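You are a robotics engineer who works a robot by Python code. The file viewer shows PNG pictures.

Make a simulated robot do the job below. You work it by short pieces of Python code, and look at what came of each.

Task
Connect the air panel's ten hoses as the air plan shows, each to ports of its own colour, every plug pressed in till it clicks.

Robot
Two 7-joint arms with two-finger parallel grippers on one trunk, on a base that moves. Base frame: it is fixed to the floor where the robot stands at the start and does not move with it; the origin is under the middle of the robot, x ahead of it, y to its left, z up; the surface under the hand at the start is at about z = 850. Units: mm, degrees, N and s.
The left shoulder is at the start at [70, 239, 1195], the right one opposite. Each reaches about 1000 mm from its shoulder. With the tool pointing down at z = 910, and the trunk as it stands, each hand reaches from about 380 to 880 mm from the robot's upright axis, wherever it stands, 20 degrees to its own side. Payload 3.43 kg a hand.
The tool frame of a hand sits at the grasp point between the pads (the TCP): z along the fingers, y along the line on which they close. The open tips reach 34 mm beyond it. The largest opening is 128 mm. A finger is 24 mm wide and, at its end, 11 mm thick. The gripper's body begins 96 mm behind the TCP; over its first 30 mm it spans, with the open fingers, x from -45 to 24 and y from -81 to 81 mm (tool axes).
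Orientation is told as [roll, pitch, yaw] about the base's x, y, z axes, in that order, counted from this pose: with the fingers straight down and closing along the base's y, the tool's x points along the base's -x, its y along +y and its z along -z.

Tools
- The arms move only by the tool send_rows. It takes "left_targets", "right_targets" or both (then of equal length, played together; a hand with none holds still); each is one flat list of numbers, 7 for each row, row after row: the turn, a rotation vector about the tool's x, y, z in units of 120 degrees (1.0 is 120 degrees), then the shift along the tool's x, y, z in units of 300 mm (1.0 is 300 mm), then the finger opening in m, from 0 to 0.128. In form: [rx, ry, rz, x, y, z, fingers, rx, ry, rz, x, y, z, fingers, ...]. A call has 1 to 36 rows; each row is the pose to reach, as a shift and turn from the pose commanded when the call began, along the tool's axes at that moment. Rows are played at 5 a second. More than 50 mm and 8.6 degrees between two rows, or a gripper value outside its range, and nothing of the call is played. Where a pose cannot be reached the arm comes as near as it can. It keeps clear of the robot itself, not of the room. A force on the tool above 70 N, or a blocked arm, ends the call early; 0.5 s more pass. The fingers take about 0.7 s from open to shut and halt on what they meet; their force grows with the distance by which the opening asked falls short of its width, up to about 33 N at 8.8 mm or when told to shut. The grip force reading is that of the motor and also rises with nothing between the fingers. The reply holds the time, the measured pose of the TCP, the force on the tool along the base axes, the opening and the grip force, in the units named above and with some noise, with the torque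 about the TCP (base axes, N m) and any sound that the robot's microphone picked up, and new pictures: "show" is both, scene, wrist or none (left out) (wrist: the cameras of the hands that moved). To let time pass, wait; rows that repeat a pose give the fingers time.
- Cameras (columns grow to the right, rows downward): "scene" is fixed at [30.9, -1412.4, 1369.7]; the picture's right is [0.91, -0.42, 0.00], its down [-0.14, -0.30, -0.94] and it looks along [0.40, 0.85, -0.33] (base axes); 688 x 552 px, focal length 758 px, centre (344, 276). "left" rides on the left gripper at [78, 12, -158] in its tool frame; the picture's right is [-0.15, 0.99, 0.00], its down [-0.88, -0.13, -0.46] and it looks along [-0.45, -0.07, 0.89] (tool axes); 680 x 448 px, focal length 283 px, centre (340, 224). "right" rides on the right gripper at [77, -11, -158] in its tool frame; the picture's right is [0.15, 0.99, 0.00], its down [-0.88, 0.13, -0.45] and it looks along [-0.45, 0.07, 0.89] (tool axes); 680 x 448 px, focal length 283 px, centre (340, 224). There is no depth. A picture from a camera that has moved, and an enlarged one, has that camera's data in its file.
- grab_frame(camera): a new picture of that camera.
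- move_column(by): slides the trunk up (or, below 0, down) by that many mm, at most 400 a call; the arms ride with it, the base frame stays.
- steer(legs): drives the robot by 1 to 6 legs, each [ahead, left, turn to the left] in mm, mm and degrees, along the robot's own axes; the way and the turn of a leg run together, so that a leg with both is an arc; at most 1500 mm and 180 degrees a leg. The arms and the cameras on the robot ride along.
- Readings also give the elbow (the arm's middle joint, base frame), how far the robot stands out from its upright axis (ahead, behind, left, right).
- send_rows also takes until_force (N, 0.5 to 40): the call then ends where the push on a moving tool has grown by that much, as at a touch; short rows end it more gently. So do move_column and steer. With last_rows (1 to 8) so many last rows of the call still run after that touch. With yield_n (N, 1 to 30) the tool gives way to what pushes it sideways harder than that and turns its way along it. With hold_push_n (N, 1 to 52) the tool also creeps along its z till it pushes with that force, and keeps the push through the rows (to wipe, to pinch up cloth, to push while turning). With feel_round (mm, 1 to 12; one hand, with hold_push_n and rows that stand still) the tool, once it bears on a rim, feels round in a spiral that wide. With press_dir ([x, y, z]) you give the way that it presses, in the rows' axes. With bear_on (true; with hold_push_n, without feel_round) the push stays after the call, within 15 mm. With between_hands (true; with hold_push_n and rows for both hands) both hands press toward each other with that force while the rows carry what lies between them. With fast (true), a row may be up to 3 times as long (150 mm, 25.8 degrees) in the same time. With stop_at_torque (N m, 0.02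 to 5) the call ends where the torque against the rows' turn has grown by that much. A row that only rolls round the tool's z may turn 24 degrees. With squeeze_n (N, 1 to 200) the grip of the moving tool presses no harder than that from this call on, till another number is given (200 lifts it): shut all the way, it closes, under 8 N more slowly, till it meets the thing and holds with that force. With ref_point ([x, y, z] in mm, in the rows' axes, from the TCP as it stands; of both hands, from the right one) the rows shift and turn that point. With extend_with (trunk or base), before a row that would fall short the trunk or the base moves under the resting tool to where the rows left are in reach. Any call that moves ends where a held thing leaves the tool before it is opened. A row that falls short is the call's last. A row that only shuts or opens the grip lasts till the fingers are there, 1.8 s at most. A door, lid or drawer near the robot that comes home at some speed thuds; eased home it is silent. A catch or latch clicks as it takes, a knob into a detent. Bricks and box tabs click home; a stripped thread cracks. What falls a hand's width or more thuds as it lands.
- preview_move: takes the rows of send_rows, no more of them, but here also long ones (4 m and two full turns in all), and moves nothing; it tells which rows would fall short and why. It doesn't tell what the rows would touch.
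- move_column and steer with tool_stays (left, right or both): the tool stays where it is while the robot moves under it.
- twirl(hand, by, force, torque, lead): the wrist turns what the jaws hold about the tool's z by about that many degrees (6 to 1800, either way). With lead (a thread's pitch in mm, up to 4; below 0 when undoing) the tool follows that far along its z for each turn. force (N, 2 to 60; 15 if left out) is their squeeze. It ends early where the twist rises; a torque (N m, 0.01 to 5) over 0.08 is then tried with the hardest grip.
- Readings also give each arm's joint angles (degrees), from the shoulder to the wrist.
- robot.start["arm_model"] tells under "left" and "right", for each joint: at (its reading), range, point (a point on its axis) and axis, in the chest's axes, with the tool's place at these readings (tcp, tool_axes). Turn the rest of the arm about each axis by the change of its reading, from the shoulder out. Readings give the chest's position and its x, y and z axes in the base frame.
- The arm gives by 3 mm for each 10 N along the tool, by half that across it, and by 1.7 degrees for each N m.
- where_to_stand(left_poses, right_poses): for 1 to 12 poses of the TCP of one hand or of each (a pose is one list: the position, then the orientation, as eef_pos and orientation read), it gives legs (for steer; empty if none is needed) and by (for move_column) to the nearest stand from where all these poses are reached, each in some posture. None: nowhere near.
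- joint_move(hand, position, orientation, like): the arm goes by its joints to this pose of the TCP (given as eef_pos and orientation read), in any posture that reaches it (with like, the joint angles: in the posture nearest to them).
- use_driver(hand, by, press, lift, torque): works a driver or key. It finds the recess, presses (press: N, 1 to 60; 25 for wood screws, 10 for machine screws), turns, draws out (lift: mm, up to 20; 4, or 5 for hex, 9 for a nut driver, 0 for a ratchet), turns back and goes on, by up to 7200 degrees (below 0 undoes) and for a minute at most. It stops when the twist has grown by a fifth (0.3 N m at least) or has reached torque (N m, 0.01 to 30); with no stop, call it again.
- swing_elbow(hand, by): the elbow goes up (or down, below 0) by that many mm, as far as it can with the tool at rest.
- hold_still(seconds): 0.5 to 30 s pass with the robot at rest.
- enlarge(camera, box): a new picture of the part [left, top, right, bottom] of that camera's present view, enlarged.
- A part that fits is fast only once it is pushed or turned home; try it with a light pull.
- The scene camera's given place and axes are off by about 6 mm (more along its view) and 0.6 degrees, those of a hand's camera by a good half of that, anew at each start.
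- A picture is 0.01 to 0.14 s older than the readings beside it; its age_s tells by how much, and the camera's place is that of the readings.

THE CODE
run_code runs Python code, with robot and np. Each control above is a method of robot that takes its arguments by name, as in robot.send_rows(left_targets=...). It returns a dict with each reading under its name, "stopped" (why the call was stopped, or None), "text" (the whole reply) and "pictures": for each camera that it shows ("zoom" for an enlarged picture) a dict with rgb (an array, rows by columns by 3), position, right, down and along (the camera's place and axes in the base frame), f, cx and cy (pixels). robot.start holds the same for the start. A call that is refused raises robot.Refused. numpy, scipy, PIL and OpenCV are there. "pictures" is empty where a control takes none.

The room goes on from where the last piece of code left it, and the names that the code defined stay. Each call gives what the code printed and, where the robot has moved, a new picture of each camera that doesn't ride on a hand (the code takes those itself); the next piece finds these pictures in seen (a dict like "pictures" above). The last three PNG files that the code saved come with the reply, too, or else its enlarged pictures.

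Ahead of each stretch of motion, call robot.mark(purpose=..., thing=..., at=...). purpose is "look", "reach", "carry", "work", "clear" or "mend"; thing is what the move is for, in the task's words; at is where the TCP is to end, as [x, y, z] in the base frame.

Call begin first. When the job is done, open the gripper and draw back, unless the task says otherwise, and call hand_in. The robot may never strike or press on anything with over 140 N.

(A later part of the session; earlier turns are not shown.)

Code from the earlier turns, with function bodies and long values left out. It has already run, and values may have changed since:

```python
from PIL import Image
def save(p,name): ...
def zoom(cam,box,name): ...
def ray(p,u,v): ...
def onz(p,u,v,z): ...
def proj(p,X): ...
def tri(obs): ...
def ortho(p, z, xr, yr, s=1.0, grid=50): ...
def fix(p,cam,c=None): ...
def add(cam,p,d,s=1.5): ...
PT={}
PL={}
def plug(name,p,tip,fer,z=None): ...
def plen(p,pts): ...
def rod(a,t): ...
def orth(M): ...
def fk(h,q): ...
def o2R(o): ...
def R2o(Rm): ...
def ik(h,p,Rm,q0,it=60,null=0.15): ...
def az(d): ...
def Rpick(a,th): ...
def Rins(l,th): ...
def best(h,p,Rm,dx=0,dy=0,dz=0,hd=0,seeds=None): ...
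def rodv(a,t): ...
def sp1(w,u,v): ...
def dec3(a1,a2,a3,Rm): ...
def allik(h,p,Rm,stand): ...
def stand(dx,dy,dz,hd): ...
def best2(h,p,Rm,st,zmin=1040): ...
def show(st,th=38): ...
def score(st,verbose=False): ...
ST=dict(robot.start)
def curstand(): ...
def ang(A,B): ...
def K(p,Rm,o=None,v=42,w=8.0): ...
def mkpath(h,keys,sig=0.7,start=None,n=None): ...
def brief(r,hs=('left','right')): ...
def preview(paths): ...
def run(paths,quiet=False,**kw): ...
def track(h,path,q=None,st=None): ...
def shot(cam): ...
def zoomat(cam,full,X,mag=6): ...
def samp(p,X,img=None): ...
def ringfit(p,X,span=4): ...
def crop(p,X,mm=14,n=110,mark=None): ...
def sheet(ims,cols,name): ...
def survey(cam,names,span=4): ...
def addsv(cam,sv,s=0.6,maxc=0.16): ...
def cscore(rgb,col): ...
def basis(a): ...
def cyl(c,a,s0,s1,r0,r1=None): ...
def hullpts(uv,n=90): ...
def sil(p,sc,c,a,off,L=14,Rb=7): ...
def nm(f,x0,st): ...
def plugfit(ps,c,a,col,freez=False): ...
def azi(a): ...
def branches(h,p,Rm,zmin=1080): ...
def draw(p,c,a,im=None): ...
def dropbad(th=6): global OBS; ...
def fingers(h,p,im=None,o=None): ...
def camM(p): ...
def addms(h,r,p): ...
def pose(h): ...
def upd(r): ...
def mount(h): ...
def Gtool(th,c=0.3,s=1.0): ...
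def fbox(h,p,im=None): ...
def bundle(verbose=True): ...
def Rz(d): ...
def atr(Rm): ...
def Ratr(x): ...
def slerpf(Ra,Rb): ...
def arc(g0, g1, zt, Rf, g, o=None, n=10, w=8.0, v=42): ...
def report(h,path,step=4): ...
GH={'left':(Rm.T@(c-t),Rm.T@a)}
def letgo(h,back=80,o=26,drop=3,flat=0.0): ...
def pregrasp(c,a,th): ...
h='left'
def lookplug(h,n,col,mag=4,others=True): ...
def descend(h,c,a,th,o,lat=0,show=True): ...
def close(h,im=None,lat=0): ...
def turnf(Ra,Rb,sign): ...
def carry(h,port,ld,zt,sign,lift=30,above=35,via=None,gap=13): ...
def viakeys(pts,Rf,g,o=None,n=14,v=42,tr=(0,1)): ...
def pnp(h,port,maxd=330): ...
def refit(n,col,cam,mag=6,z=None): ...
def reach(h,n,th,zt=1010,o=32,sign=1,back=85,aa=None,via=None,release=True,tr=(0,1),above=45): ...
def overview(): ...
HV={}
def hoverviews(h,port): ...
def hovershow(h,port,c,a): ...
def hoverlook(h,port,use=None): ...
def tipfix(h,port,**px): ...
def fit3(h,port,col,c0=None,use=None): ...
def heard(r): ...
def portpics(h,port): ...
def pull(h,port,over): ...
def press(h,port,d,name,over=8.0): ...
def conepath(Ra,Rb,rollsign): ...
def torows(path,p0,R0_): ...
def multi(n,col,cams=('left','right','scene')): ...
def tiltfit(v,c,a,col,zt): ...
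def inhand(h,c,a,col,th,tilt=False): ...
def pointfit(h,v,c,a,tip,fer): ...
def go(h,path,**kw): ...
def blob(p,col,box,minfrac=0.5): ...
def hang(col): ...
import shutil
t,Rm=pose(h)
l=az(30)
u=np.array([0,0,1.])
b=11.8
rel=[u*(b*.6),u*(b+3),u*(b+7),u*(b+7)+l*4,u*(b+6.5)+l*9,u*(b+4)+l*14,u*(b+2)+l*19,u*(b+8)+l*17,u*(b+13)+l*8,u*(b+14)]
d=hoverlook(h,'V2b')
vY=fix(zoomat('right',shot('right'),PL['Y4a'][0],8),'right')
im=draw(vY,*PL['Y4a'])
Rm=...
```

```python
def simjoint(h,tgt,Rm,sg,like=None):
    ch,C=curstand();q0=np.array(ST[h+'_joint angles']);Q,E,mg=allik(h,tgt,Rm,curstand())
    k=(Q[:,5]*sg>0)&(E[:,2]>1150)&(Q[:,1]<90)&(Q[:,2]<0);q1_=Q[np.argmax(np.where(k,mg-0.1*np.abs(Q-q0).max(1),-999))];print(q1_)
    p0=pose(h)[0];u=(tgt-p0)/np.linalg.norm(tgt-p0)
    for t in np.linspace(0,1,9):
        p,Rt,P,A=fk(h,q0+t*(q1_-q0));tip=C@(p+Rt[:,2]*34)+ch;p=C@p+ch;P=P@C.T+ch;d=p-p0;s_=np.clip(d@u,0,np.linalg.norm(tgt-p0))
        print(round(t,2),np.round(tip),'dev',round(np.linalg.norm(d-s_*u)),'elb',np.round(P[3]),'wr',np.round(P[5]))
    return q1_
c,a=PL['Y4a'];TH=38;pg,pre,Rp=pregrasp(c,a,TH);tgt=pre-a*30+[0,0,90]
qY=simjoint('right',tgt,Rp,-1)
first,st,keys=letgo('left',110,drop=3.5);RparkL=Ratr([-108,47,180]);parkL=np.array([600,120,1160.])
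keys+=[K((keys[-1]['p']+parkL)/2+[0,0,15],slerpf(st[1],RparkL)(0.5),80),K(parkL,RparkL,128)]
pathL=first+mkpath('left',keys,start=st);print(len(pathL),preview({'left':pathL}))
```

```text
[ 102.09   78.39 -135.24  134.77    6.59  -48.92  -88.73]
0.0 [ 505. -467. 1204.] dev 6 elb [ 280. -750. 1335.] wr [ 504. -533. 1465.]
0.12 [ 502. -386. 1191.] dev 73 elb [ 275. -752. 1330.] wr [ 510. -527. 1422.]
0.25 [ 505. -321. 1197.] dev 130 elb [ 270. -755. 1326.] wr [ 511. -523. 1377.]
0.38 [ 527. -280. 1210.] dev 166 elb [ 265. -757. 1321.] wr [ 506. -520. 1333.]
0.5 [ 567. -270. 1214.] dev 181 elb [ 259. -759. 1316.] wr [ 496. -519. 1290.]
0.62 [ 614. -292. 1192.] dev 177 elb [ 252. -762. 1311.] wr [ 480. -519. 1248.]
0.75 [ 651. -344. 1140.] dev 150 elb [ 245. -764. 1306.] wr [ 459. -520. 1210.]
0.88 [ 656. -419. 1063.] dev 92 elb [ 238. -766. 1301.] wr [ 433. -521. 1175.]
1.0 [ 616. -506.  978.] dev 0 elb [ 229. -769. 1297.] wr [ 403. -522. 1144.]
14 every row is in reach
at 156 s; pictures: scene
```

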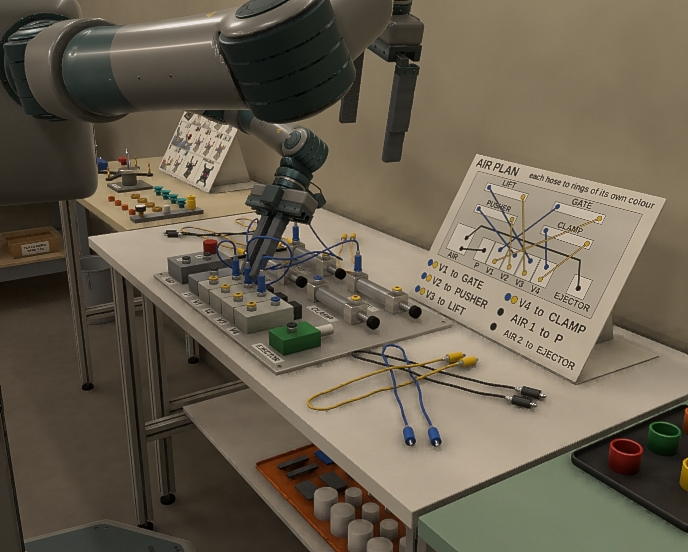

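```python
robot.mark(purpose='clear',thing='blue hose plug in V2 blue',at=parkL.tolist())
r=run({'left':pathL});overview()
h='right'
robot.mark(purpose='reach',thing='plug of yellow hose for V4',at=pg.tolist())
r=upd(robot.joint_move(hand=h,position=tgt.tolist(),orientation=R2o(Rp).tolist(),like=[85,80,-118,135,6,-48,-90]));brief(r,[h])
r=go(h,mkpath(h,[K(pre,Rp,34,v=28)]));c,a=lookplug(h,'Y4a','Y')
```

```text
t 159.4 stopped: None
  left [600.6, 121.1, 1161.0] [-0.4, -47.1, -107.4] F [-0.3, 0.4, 0.2] T [-0.01, 0.01, -0.01] open 125.6 grip 0.0 q [89.1, 58.8, -84.9, 98.8, -45.6, 77.0, 108.9] elb [372.7, 475.9, 1298.3]
  | left joints allow a turn about the tool's z of: [300.0, -70.0]
t 164.0 stopped: None
  right [588.3, -508.0, 999.2] [-0.1, 52.0, -175.7] F [-0.3, -0.8, -1.2] T [0.03, -0.04, -0.01] open 128.0 grip 0.2 q [85.0, 81.3, -116.0, 135.0, 9.1, -49.0, -94.4] elb [213.3, -768.3, 1276.8]
t 165.5 stopped: None
  right [618.4, -506.1, 909.4] [-0.4, 52.0, -175.7] F [0.9, -0.1, -0.9] T [0.01, -0.02, 0.05] open 34.0 grip 0.1 q [75.5, 72.2, -118.0, 123.0, -5.4, -45.7, -80.9] elb [268.8, -749.2, 1245.5]
  | right joints allow a turn about the tool's z of: [360.0, -110.0]
Y4a was [ 651.26 -502.83  857.3 ] 4.4 now [ 648.92 -502.15  857.3 ] 4.8 score 0.63
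at 166 s; pictures: scene, z1.png, z2.png, pf.png
```

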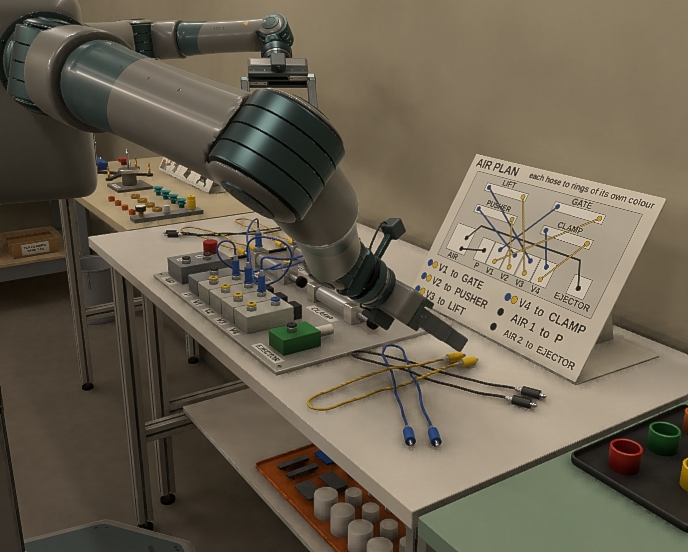

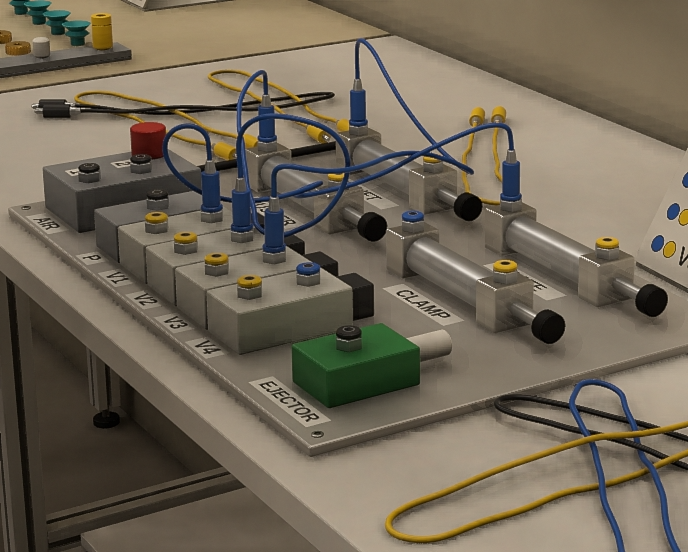

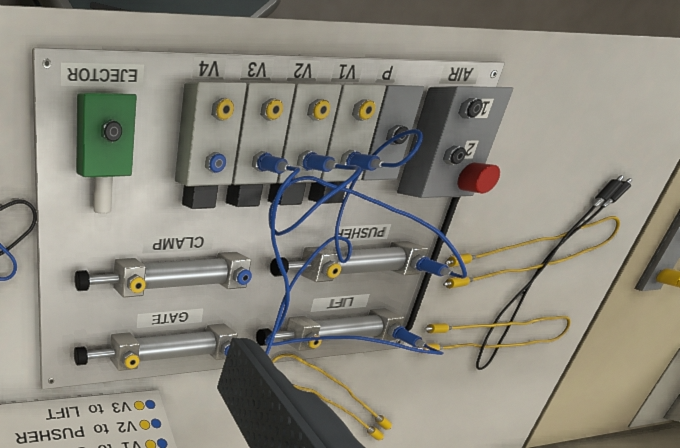

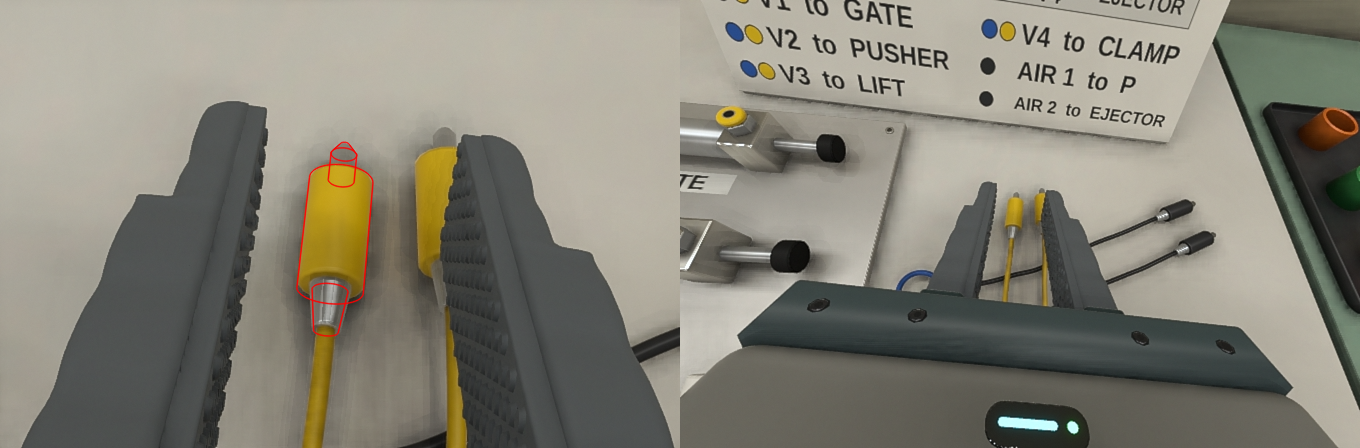

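```python
def slidein(h,c,a,th,o,lat,back):
    descend(h,c-a*back,a,th,o,lat=lat);t,Rm=pose(h);n=int(np.ceil(back/5))
    r=run({h:[(t+a*back*(k/n)+[0,0,1.0 if k<n else 0.1],Rm,o) for k in range(1,n+1)]},quiet=True);print('slid',pose(h)[0]-t,r[h+'_force'])
slidein(h,c,a,TH,20,-1.3,15)
im=inhand(h,c,a,'Y',TH);Image.fromarray(im).save('pf.png');print(Gtool(TH))
```

```text
down: stopped [ 0.52 -0.25 -1.38] F [-1.5, -0.5, 0.6] C1 z 849.4
slid [13.06  0.45  0.01] [-2.4, -0.7, 2.2]
tilt fit -8.9 0.72 flat score 0.7
in tool [-0.59  1.11 37.64] [ 0.62 -0.    0.79]
[-6.22  0.   30.76]
at 170 s; pictures: scene, pf.png
```

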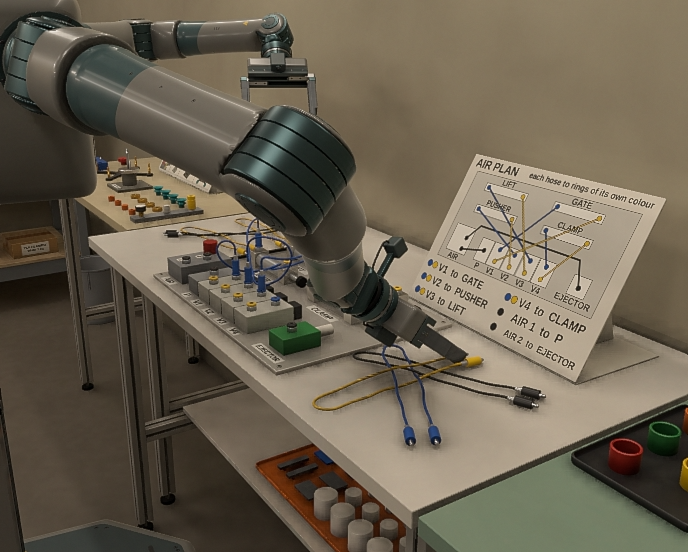

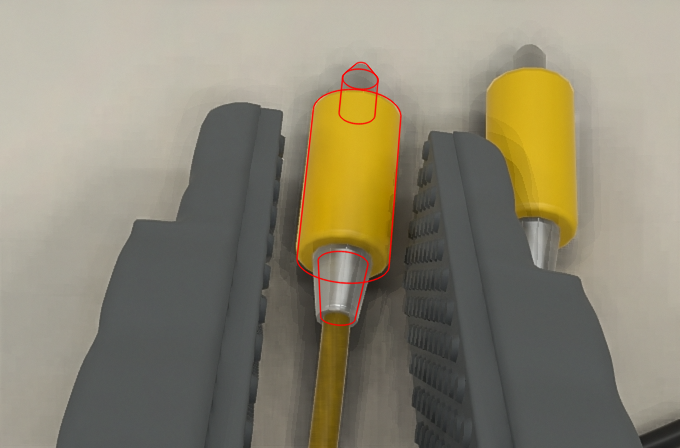

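```python
t,Rm=pose(h);y=Rm[:,1];u=np.array([0,0,1.])
robot.mark(purpose='reach',thing='plug of yellow hose for V4',at=(t+a*9).tolist())
rows=[(t-a*3+u*0.8+y*2,Rm,30),(t-a*3+u*0.8+y*4,Rm,32),(t-a*1+u*0.8,Rm,20),(t+a*4+u*0.8,Rm,20),(t+a*8.5+u*0.2,Rm,20)]
r=run({h:rows},quiet=True);print(pose(h)[0]-t,r[h+'_force'])
im=inhand(h,c+a*7,a,'Y',TH);Image.fromarray(im).save('pf.png')
```

```text
[ 9.45  0.54 -0.56] [-2.0, -1.1, 1.2]
tilt fit -9.8 0.7 flat score 0.69
in tool [-5.41  0.76 31.47] [ 0.62 -0.    0.79]
at 172 s; pictures: scene, pf.png
```

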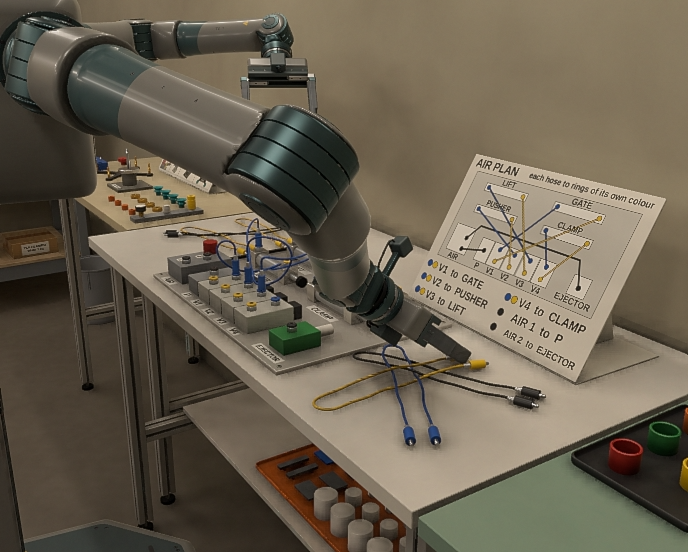

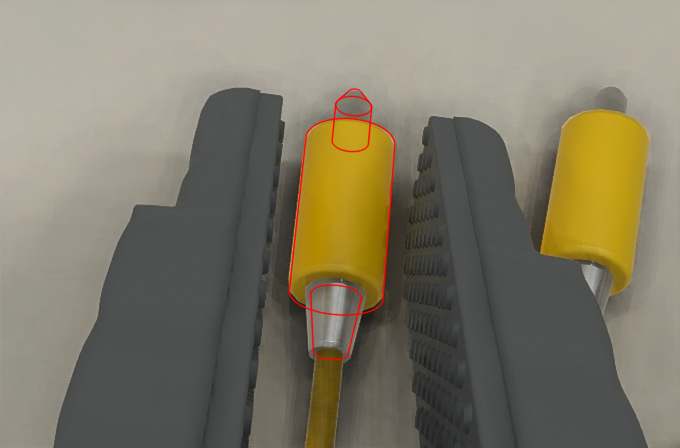

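```python
t,Rm=pose(h);v=fix(zoomat(h,shot(h),c+a*7,5),h);c2,a2,g,at=pointfit(h,v,c+a*7,a,(353,108),(329,350))
g[1]=0;at[1]=0;at/=np.linalg.norm(at);GH[h]=(g,at)
close(h,None,lat=0.5);shutil.copy('pf.png','pg.png')
path=carry(h,'V4y',-10,1030,1,lift=40,above=35)
robot.mark(purpose='carry',thing='yellow hose plug to V4 yellow port',at=path[-1][0].tolist())
report(h,path);r=go(h,path)
if r: d=hoverlook(h,'V4y');zoom('scene',[230,260,560,470],'z1.png')
```

```text
elev -2.5 in tool [-4.91  0.54 31.18] [0.58 0.   0.81]
closed 12.6 33.3 [-0.4, -0.5, 0.4]
rows 18 max err 0.0 min margin 11 min elbow z 1210 end q [ 76.  40. -96. 116. 109. -84. -97.]
every row is in reach
t 177.0 stopped: None
  right [423.1, -260.2, 959.7] [-0.1, -35.3, 170.0] F [0.9, 0.0, 0.4] T [-0.02, 0.0, 0.01] open 12.6 grip 32.7 q [91.3, 37.1, -115.8, 117.3, 116.5, -70.4, -102.0] elb [479.4, -587.6, 1292.6]
  | right joints allow a turn about the tool's z of: [290.0, -70.0]
 ring right 0.005 [-0.17 -0.4   0.16] ok
 ring scene 0.05 [-0.18  0.02 -0.09] ok
 ring left 0.007 [-1.06 -0.72  2.19] BAD
 depth scene -2.0 score 0.42 -0.04
 depth left -1.25 score 0.05 -0.02
lambda -1.75 port - tip [ -3.3   -1.78 -12.95] axis [ 0.01  0.   -1.  ]
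at 177 s; pictures: scene, pg.png, pf.png, z1.png
```

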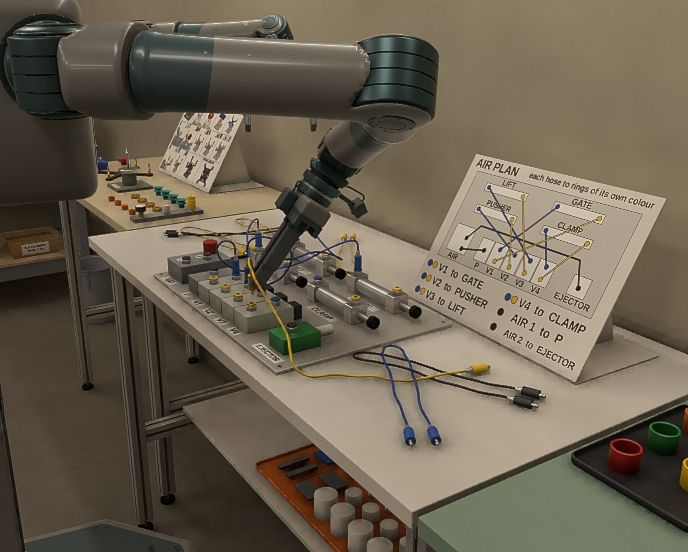

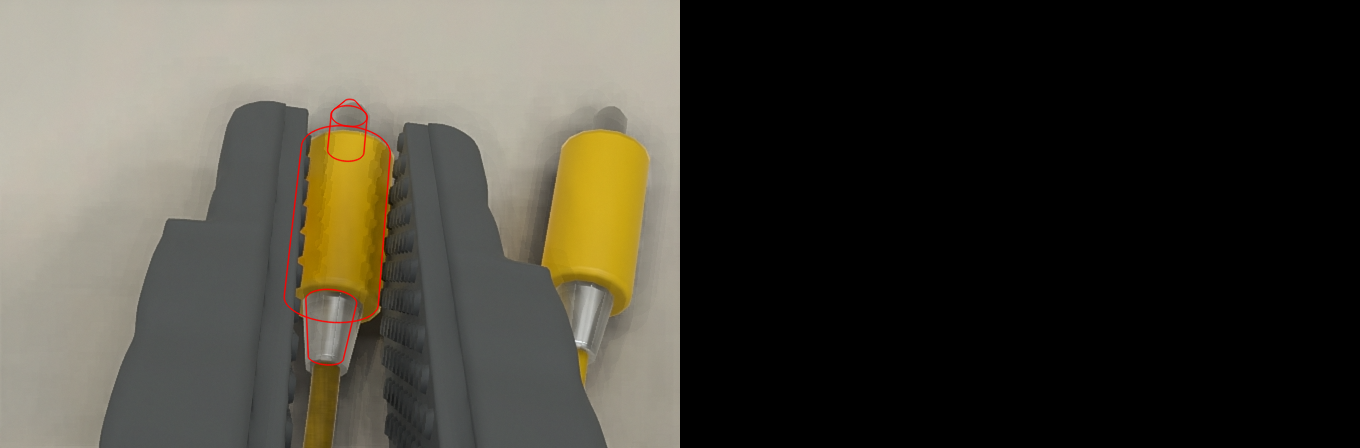

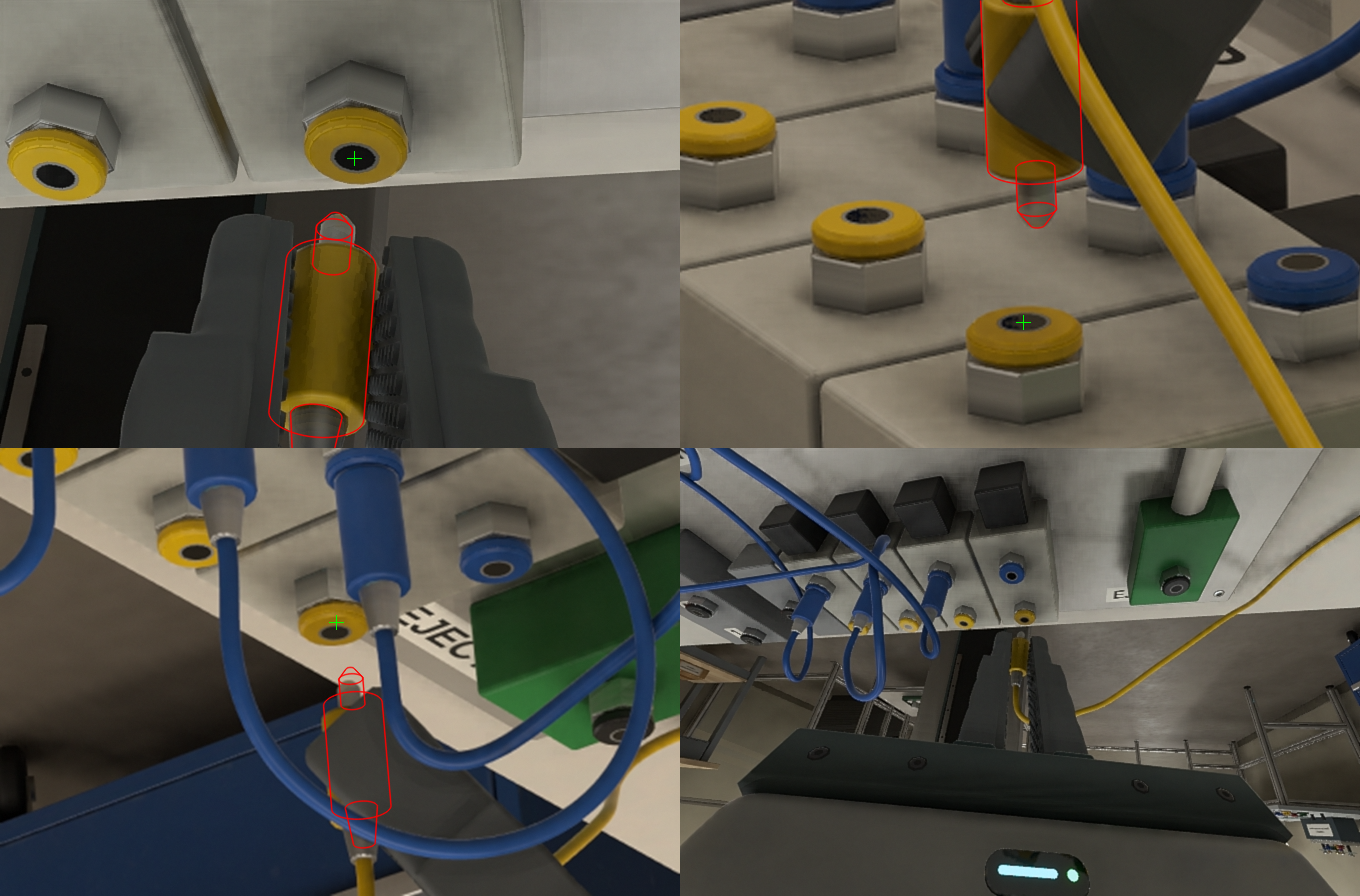

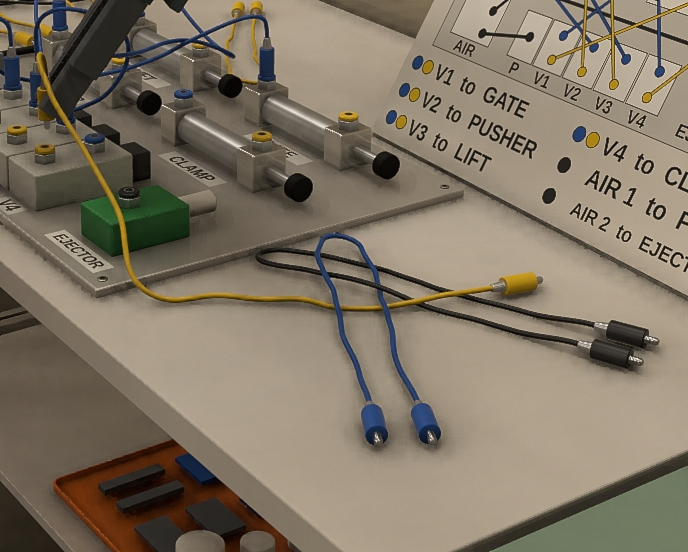

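```python
def hoverviews(h,port):
    t,Rm=pose(h);g,at=GH[h];tip=t+Rm@(g+at*23);oh='left' if h=='right' else 'right';HV.clear()
    for cam,m in ((h,5),('scene',12),(oh,10)):
        full=shot(cam);v=fix(zoomat(cam,full,(tip+PT[port])/2+[0,0,8],m),cam);y0=(v['rgb'].shape[0]-448)//2
        v['rgb']=v['rgb'][y0:y0+448,:680].copy();v['cy']-=y0
        X,cst=ringfit(v,PT[port],3 if cam!='scene' else 1);u=X-v['position'];u/=np.linalg.norm(u);e=X-PT[port];e-=u*(e@u)
        ok=cst<(0.17 if port in('A1','A2','P','EJ') or cam=='scene' else 0.1) and np.linalg.norm(e)<(5 if cam==h else 1 if cam=='scene' else 3.5)
        print(' ring',cam,round(cst,3),e,'ok' if ok else 'BAD')
        if ok: v['position']=v['position']-e
        HV[cam]=(v,ok or cam=='scene',e if ok else 0*e,u)
press(h,'V4y',d,'yellow hose plug into V4 yellow port',over=8.5);save(shot('left'),'l.png')
```

```text
press: stopped None sank 22.4 of 22.4 F [0.5, -1.4, 21.6] ['heard: snap']
pull: F [1.4, 4.2, -7.7] rose -0.8 []
at 181 s; pictures: scene, pf.png, l.png
```

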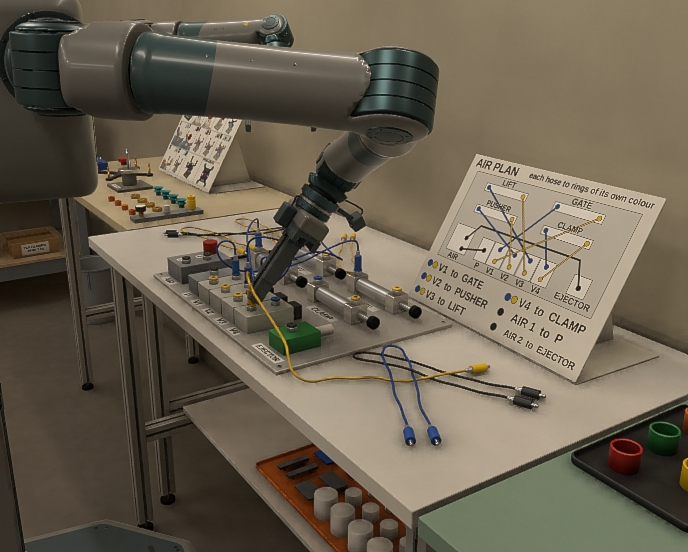

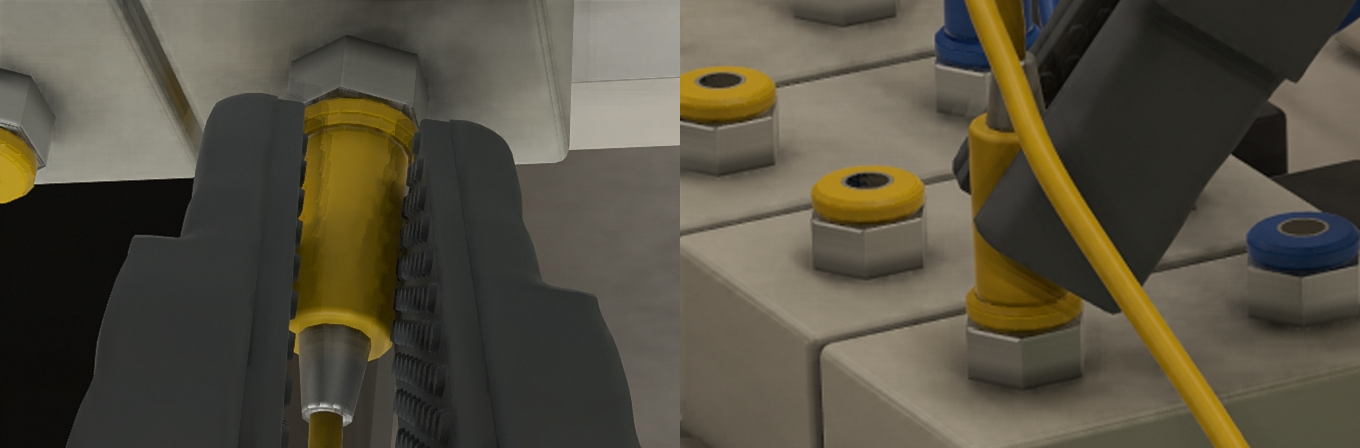

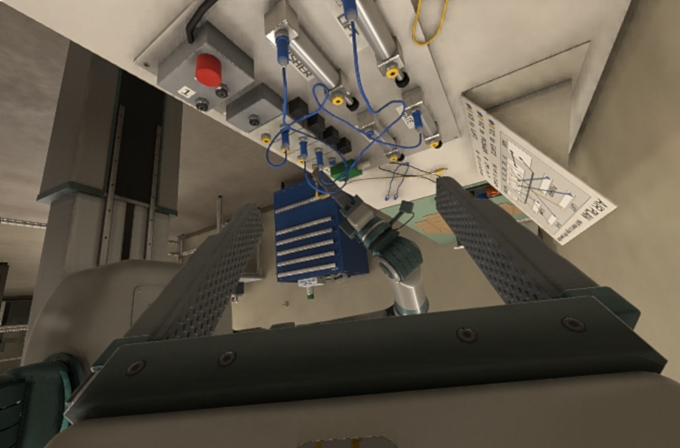

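```python
TH=38;path,pg=reach(h,'B4a',TH,zt=1020,o=32,sign=-1,back=90);print(len(path),ang(path[0][1],path[-1][1]),preview({h:path+[(pg+[0,0,-3],path[-1][1],20)]}))
robot.mark(purpose='reach',thing='plug of blue hose for V4',at=pg.tolist())
r=go(h,path);c,a=lookplug(h,'B4a','B')
```

```text
25 126.34426727942184 every row is in reach
t 186.1 stopped: None
  right [481.1, -646.7, 914.0] [0.2, 52.3, 67.7] F [-0.1, -0.9, -0.1] T [-0.01, 0.0, -0.02] open 31.7 grip 0.0 q [92.9, 51.9, -135.8, 107.9, 70.3, -100.4, -5.3] elb [398.8, -674.3, 1290.3]
  | right joints allow a turn about the tool's z of: [180.0, -160.0]
B4a was [ 470.4 -675.9  857.3] -112.6 now [ 470.28 -676.01  857.3 ] -113.0 score 0.71
at 186 s; pictures: scene, pf.png
```

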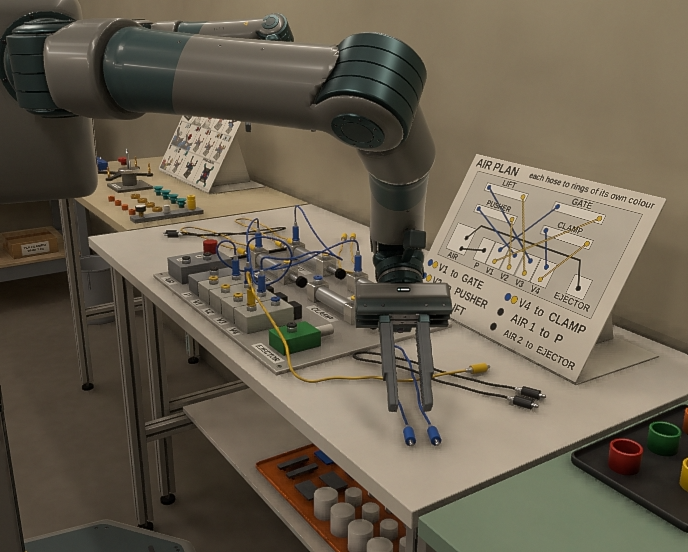

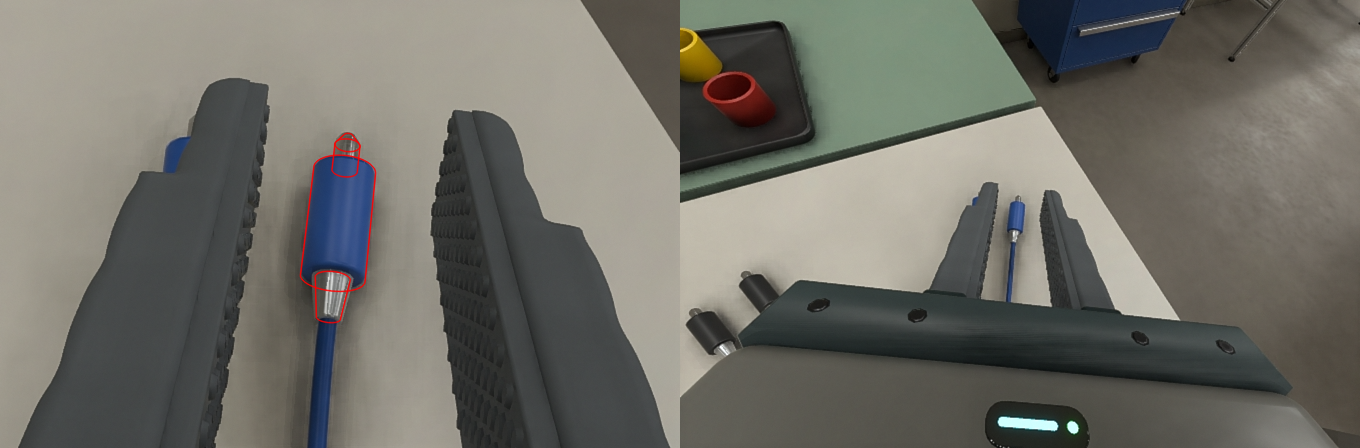

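```python
descend(h,c,a,TH,21,lat=0.5)
im=inhand(h,c,a,'B',TH);close(h,im)
t,Rm=pose(h);g,at=GH[h];g0=t+Rm@g
for nme,R1_,top in [('ins',Rins(az(-110),38),[545,-520,1300]),('ins',Rins(az(-90),38),[555,-520,1300]),('ins',Rins(az(-130),38),[540,-515,1300]),('pick',Ratr([-90,65,0]),[565,-530,1380]),('pick',Ratr([-50,70,0]),[600,-520,1380]),('pick',Ratr([-10,65,0]),[610,-480,1380])]:
    top=np.array(top,float);path=mkpath(h,[K(t+[0,0,35],Rm,0,v=22)]+viakeys([g0+[0,0,35],[500,-600,1050],(np.array([500,-600,1050])+top)/2+[15,25,0],top],slerpf(Rm,R1_),g,v=32))
    b=best2(h,path[-1][0],R1_,curstand());print(nme,np.round(atr(R1_)),len(path),None if b is None else (round(b[0]),np.round(b[1])),preview({h:path})[:130])
```

```text
down: stopped [-0.59  1.89 -3.72] F [0.2, -0.3, 0.3] C1 z 847.2
tilt fit -5.0 0.73 flat score 0.76
in tool [-5.25 -1.08 31.7 ] [0.61 0.   0.79]
closed 12.5 33.1 [-0.8, 0.5, 0.9]
ins [  70.   38. -180.] 18 (38, array([ -8., 107.,  24., 103., -40.,  77., 129.])) every row is in reach
ins [  90.   38. -180.] 18 (30, array([-21., 117.,  26.,  91., -28.,  85., 101.])) every row is in reach
ins [ 50.  38. 180.] 18 (30, array([115.,  86., -80., 114., 118., -83., -14.])) every row is in reach
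pick [-90.  65.  -0.] 21 (7, array([ 67., -13.,   2., 111.,  80., 108.,   3.])) every row is in reach
pick [-50.  70.   0.] 21 (9, array([ 153.,   41., -133.,  135.,   68., -106.,  -58.])) every row is in reach
pick [-10.  65.  -0.] 21 (4, array([  96.,   66.,  -51.,  140.,   60., -103., -111.])) right hand would fall short: row 11, 12, 13, 14, 15, 16, 17, 18, 19, 20, 21 (row 11: joint 4, 6 at its end (1 is at the shoulder);
at 190 s; pictures: scene, pf.png
```

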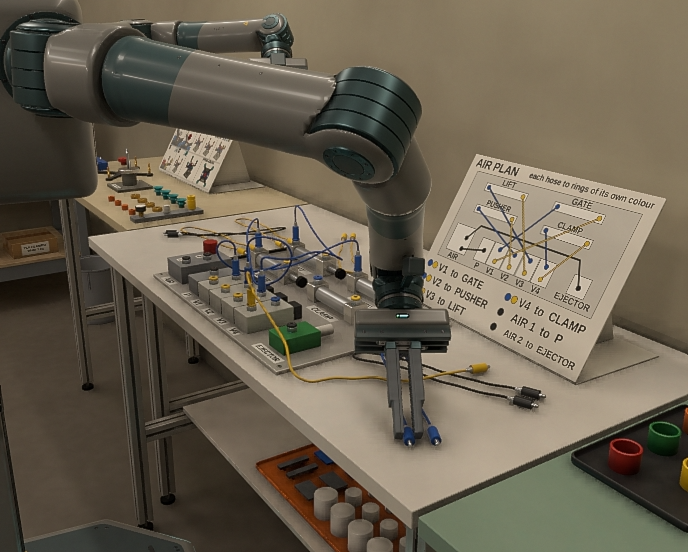

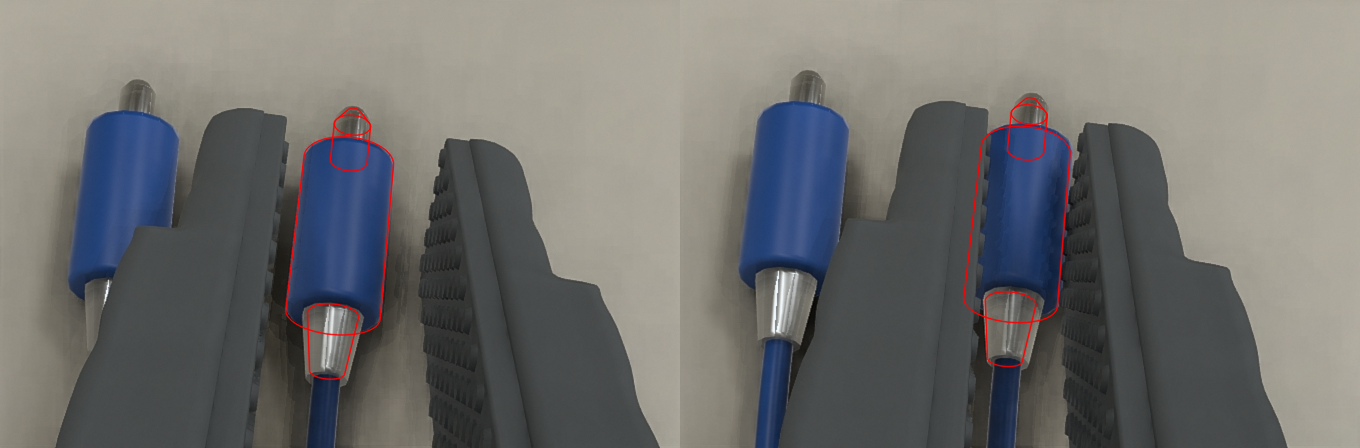

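```python
g[1]=0.35;GH[h]=(g,at);R1_=Rins(az(-110),38);top=np.array([560,-500,1300.])
keys=[K(t+[0,0,35],Rm,0,v=22)]+viakeys([g0+[0,0,35],[505,-590,1040],[540,-525,1150]],slerpf(Rm,R1_),g,v=34)+[K(top-R1_@g,R1_,0,v=16)]
path=mkpath(h,keys)
robot.mark(purpose='carry',thing='blue hose, drawn out of the right heap',at=path[-1][0].tolist())
r=go(h,path)
za=fix(zoom('scene',[330,300,490,428],'z1.png'),'scene');zb=fix(zoomat('left',shot('left'),np.array([560,-500,890.]),5),'left');save(zb,'z2.png')
```

```text
t 196.5 stopped: None
  right [548.1, -523.3, 1324.9] [-0.5, -38.2, 70.3] F [0.1, 0.2, 0.1] T [-0.01, 0.01, 0.01] open 12.4 grip 32.8 q [123.1, 79.6, -94.1, 103.8, 128.1, -86.1, -38.2] elb [211.1, -765.8, 1359.8]
  | right joints allow a turn about the tool's z of: [210.0, -130.0]
at 196 s; pictures: scene, z1.png, z2.png
```

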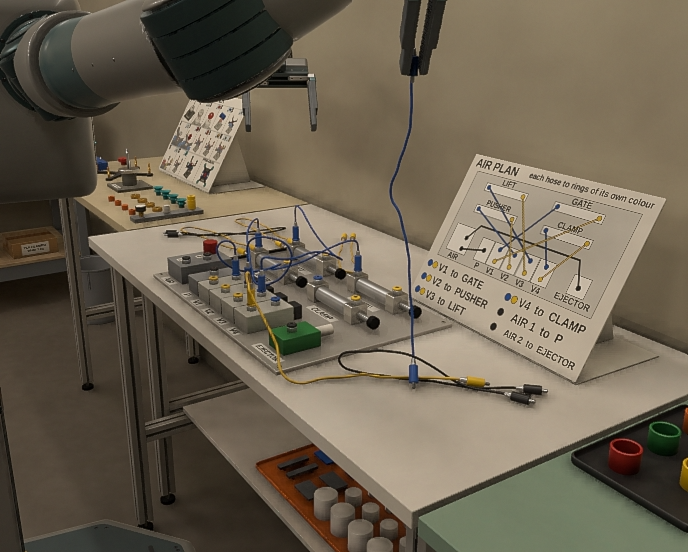

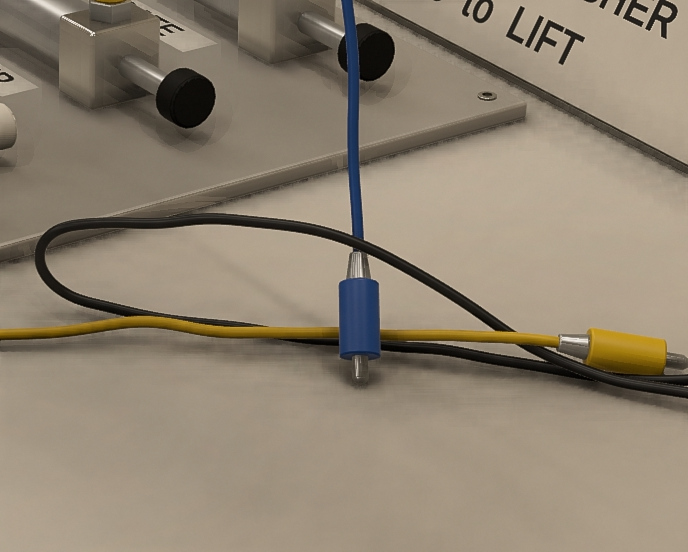

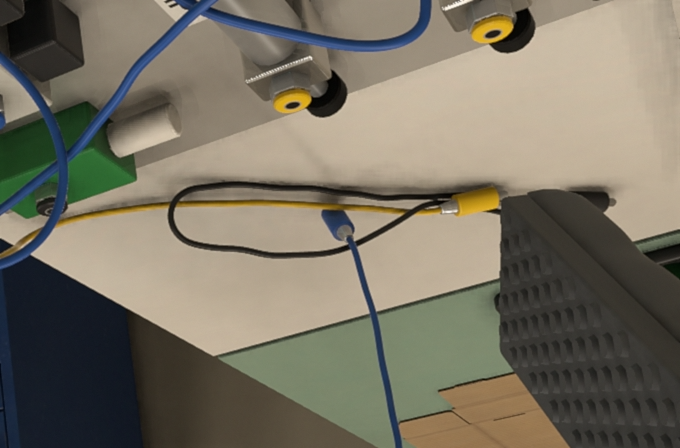

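```python
print(tri([(za,360,383),(zb,330,212)]),tri([(za,358,251),(zb,349,238)]))
t,Rm=pose(h)
path=mkpath(h,[K(t+[0,25,50],Rm,0,v=6)])
robot.mark(purpose='carry',thing='blue hose, drawn out of the right heap',at=path[-1][0].tolist())
r=go(h,path)
za=fix(zoom('scene',[330,280,490,408],'z1.png'),'scene');zb=fix(zoomat('left',shot('left'),np.array([560,-500,890.]),5),'left');save(zb,'z2.png')
```

```text
(array([ 544.19, -563.05,  853.7 ]), [1.9, 1.9]) (array([ 557.89, -533.02,  886.4 ]), [0.6, 0.6])
t 199.1 stopped: None
  right [549.4, -496.9, 1375.0] [-0.5, -38.2, 70.4] F [0.7, -0.2, -0.6] T [0.02, 0.03, 0.04] open 12.4 grip 32.7 q [129.4, 74.8, -95.1, 101.6, 130.7, -88.1, -33.4] elb [229.5, -754.2, 1383.0]
  | right joints allow a turn about the tool's z of: [210.0, -140.0]
at 201 s; pictures: scene, z1.png, z2.png
```

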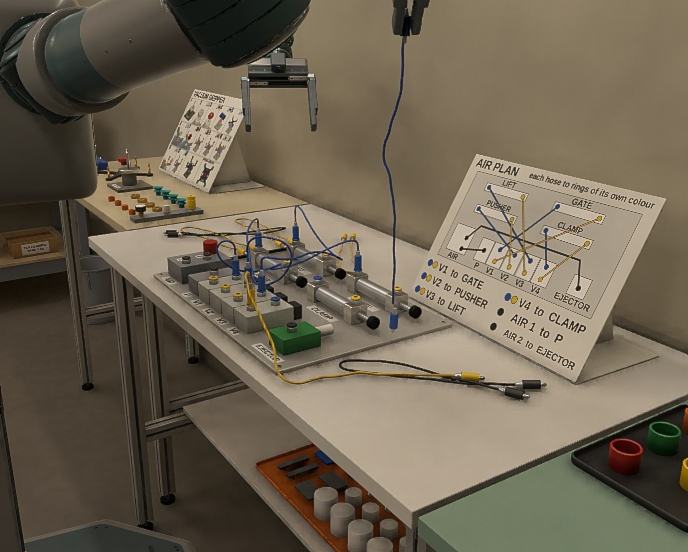

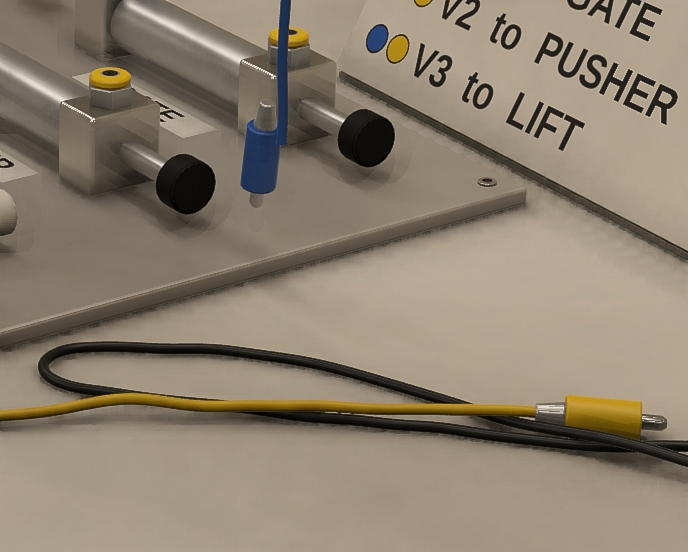

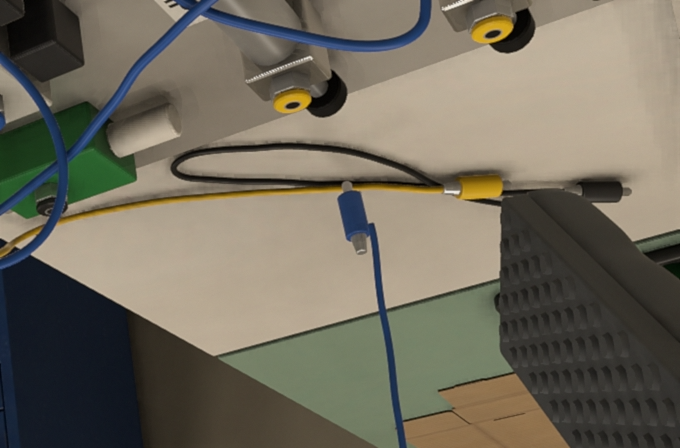

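```python
t,Rm=pose(h);g,at=GH[h];g0=t+Rm@g;th=np.degrees(np.arctan2(at[0],at[2]));print(g0,th)
Ri=Rins(az(-35),th);hov=PT['V4b']+[0,0,36];ga=np.array([505,-700,1345.]);gb=np.array([505,-700,1285.])
keys=[K(ga-Rm@g,Rm,0,v=17),K(gb-Rm@g,Rm,0,v=7)]+viakeys([gb,[498,-610,1220],[480,-470,1140],[458,-320,1040],hov+[0,0,35]],slerpf(Rm,Ri),g,v=36)+[K(hov-Ri@g,Ri,0,v=20)]
path=mkpath(h,keys);print(len(path),ang(Rm,Ri))
robot.mark(purpose='carry',thing='blue hose plug to V4 blue port',at=path[-1][0].tolist())
r=go(h,path)
if r: d=hoverlook(h,'V4b');za=fix(zoom('scene',[230,260,560,490],'z1.png'),'scene')
```

```text
[ 558.08 -476.7  1352.19] 37.54332256816934
42 75.01150116158749
t 211.8 stopped: None
  right [463.6, -263.9, 961.4] [0.1, -37.5, 144.8] F [-0.3, 0.3, 0.2] T [-0.03, 0.03, -0.03] open 12.4 grip 33.4 q [89.4, 44.3, -113.6, 113.3, 120.3, -63.1, -91.3] elb [446.4, -628.9, 1284.0]
  | right joints allow a turn about the tool's z of: [280.0, -80.0]
 ring right 0.022 [-0.56 -0.22  0.5 ] ok
 ring scene 0.058 [-0.03 -0.03 -0.1 ] ok
 ring left 0.342 [-0.59  1.16 -1.59] BAD
 depth scene 1.25 score 0.21 -0.1
 depth left 0.75 score 0.21 -0.02
lambda 1.0 port - tip [ -0.4   -1.99 -14.  ] axis [-0. -0. -1.]
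at 212 s; pictures: scene, pf.png, z1.png
```

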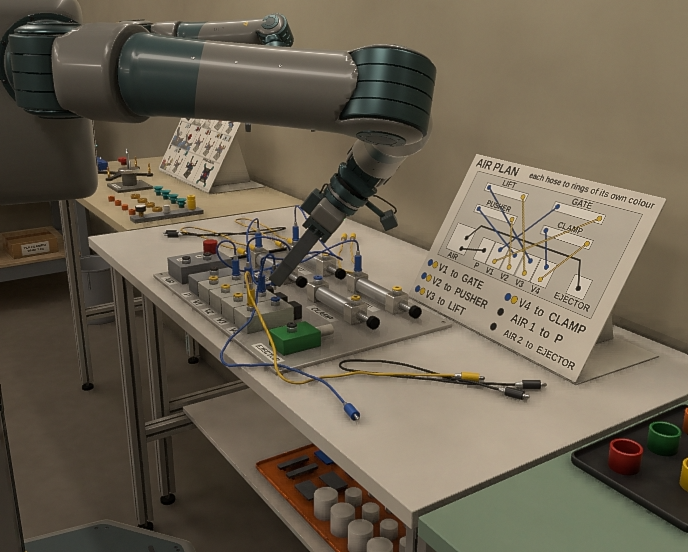

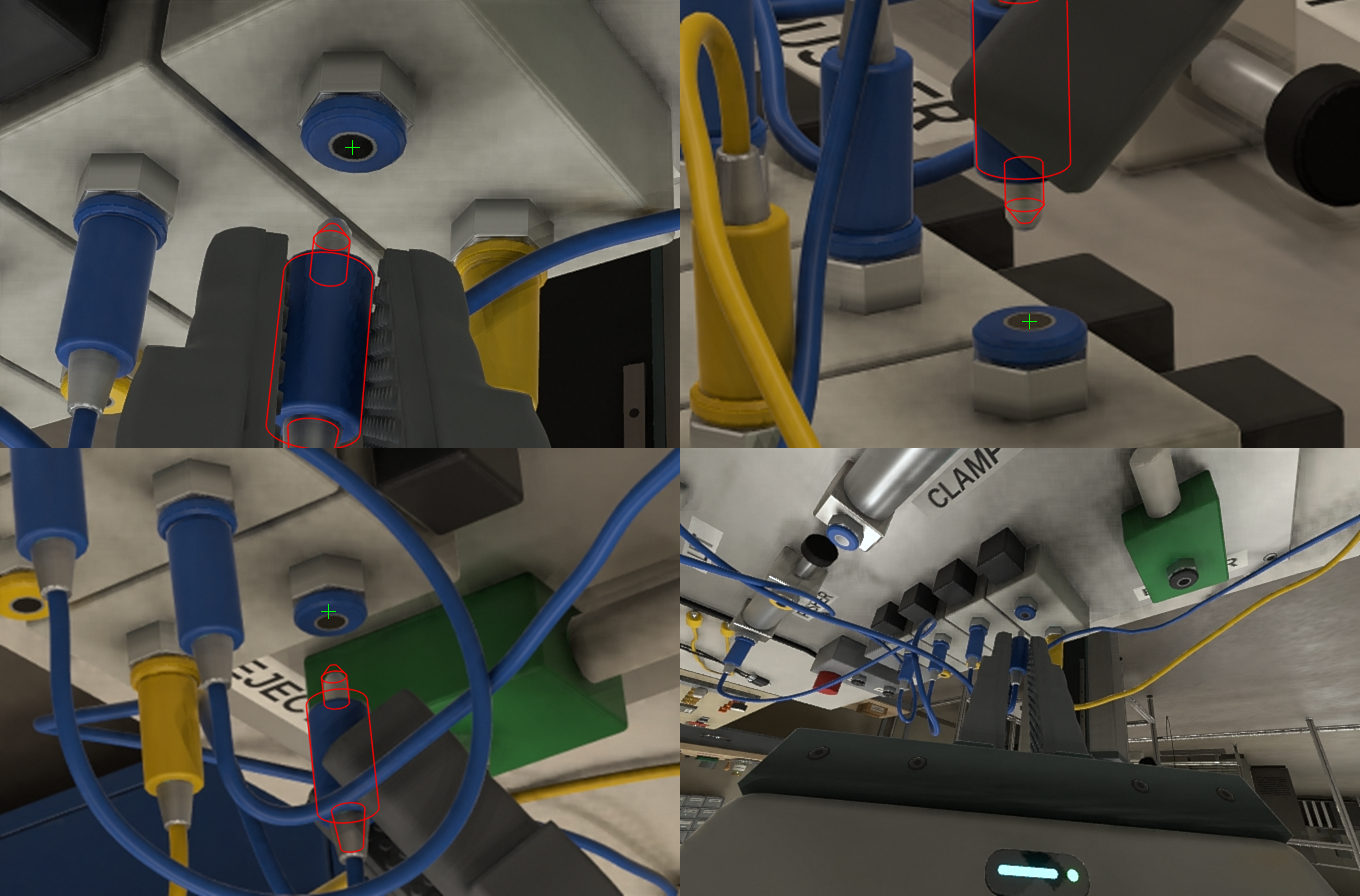

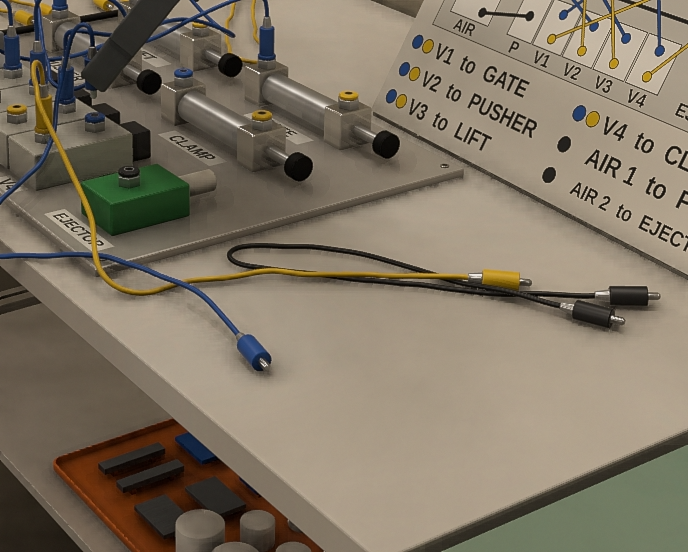

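```python
d[2]+=0.6
press(h,'V4b',d,'blue hose plug into V4 blue port',over=8.5)
za=fix(zoom('scene',[200,270,400,430],'z1.png'),'scene');zb=fix(zoomat('left',shot('left'),np.array([420,-500,870.]),5),'left');save(zb,'z2.png')
```

```text
press: stopped None sank 25.1 of 22.9 F [-1.1, 0.1, 23.4] ['heard: snap']
pull: F [-0.5, 2.9, 0.7] rose 0.2 []
at 215 s; pictures: scene, pf.png, z1.png, z2.png
```

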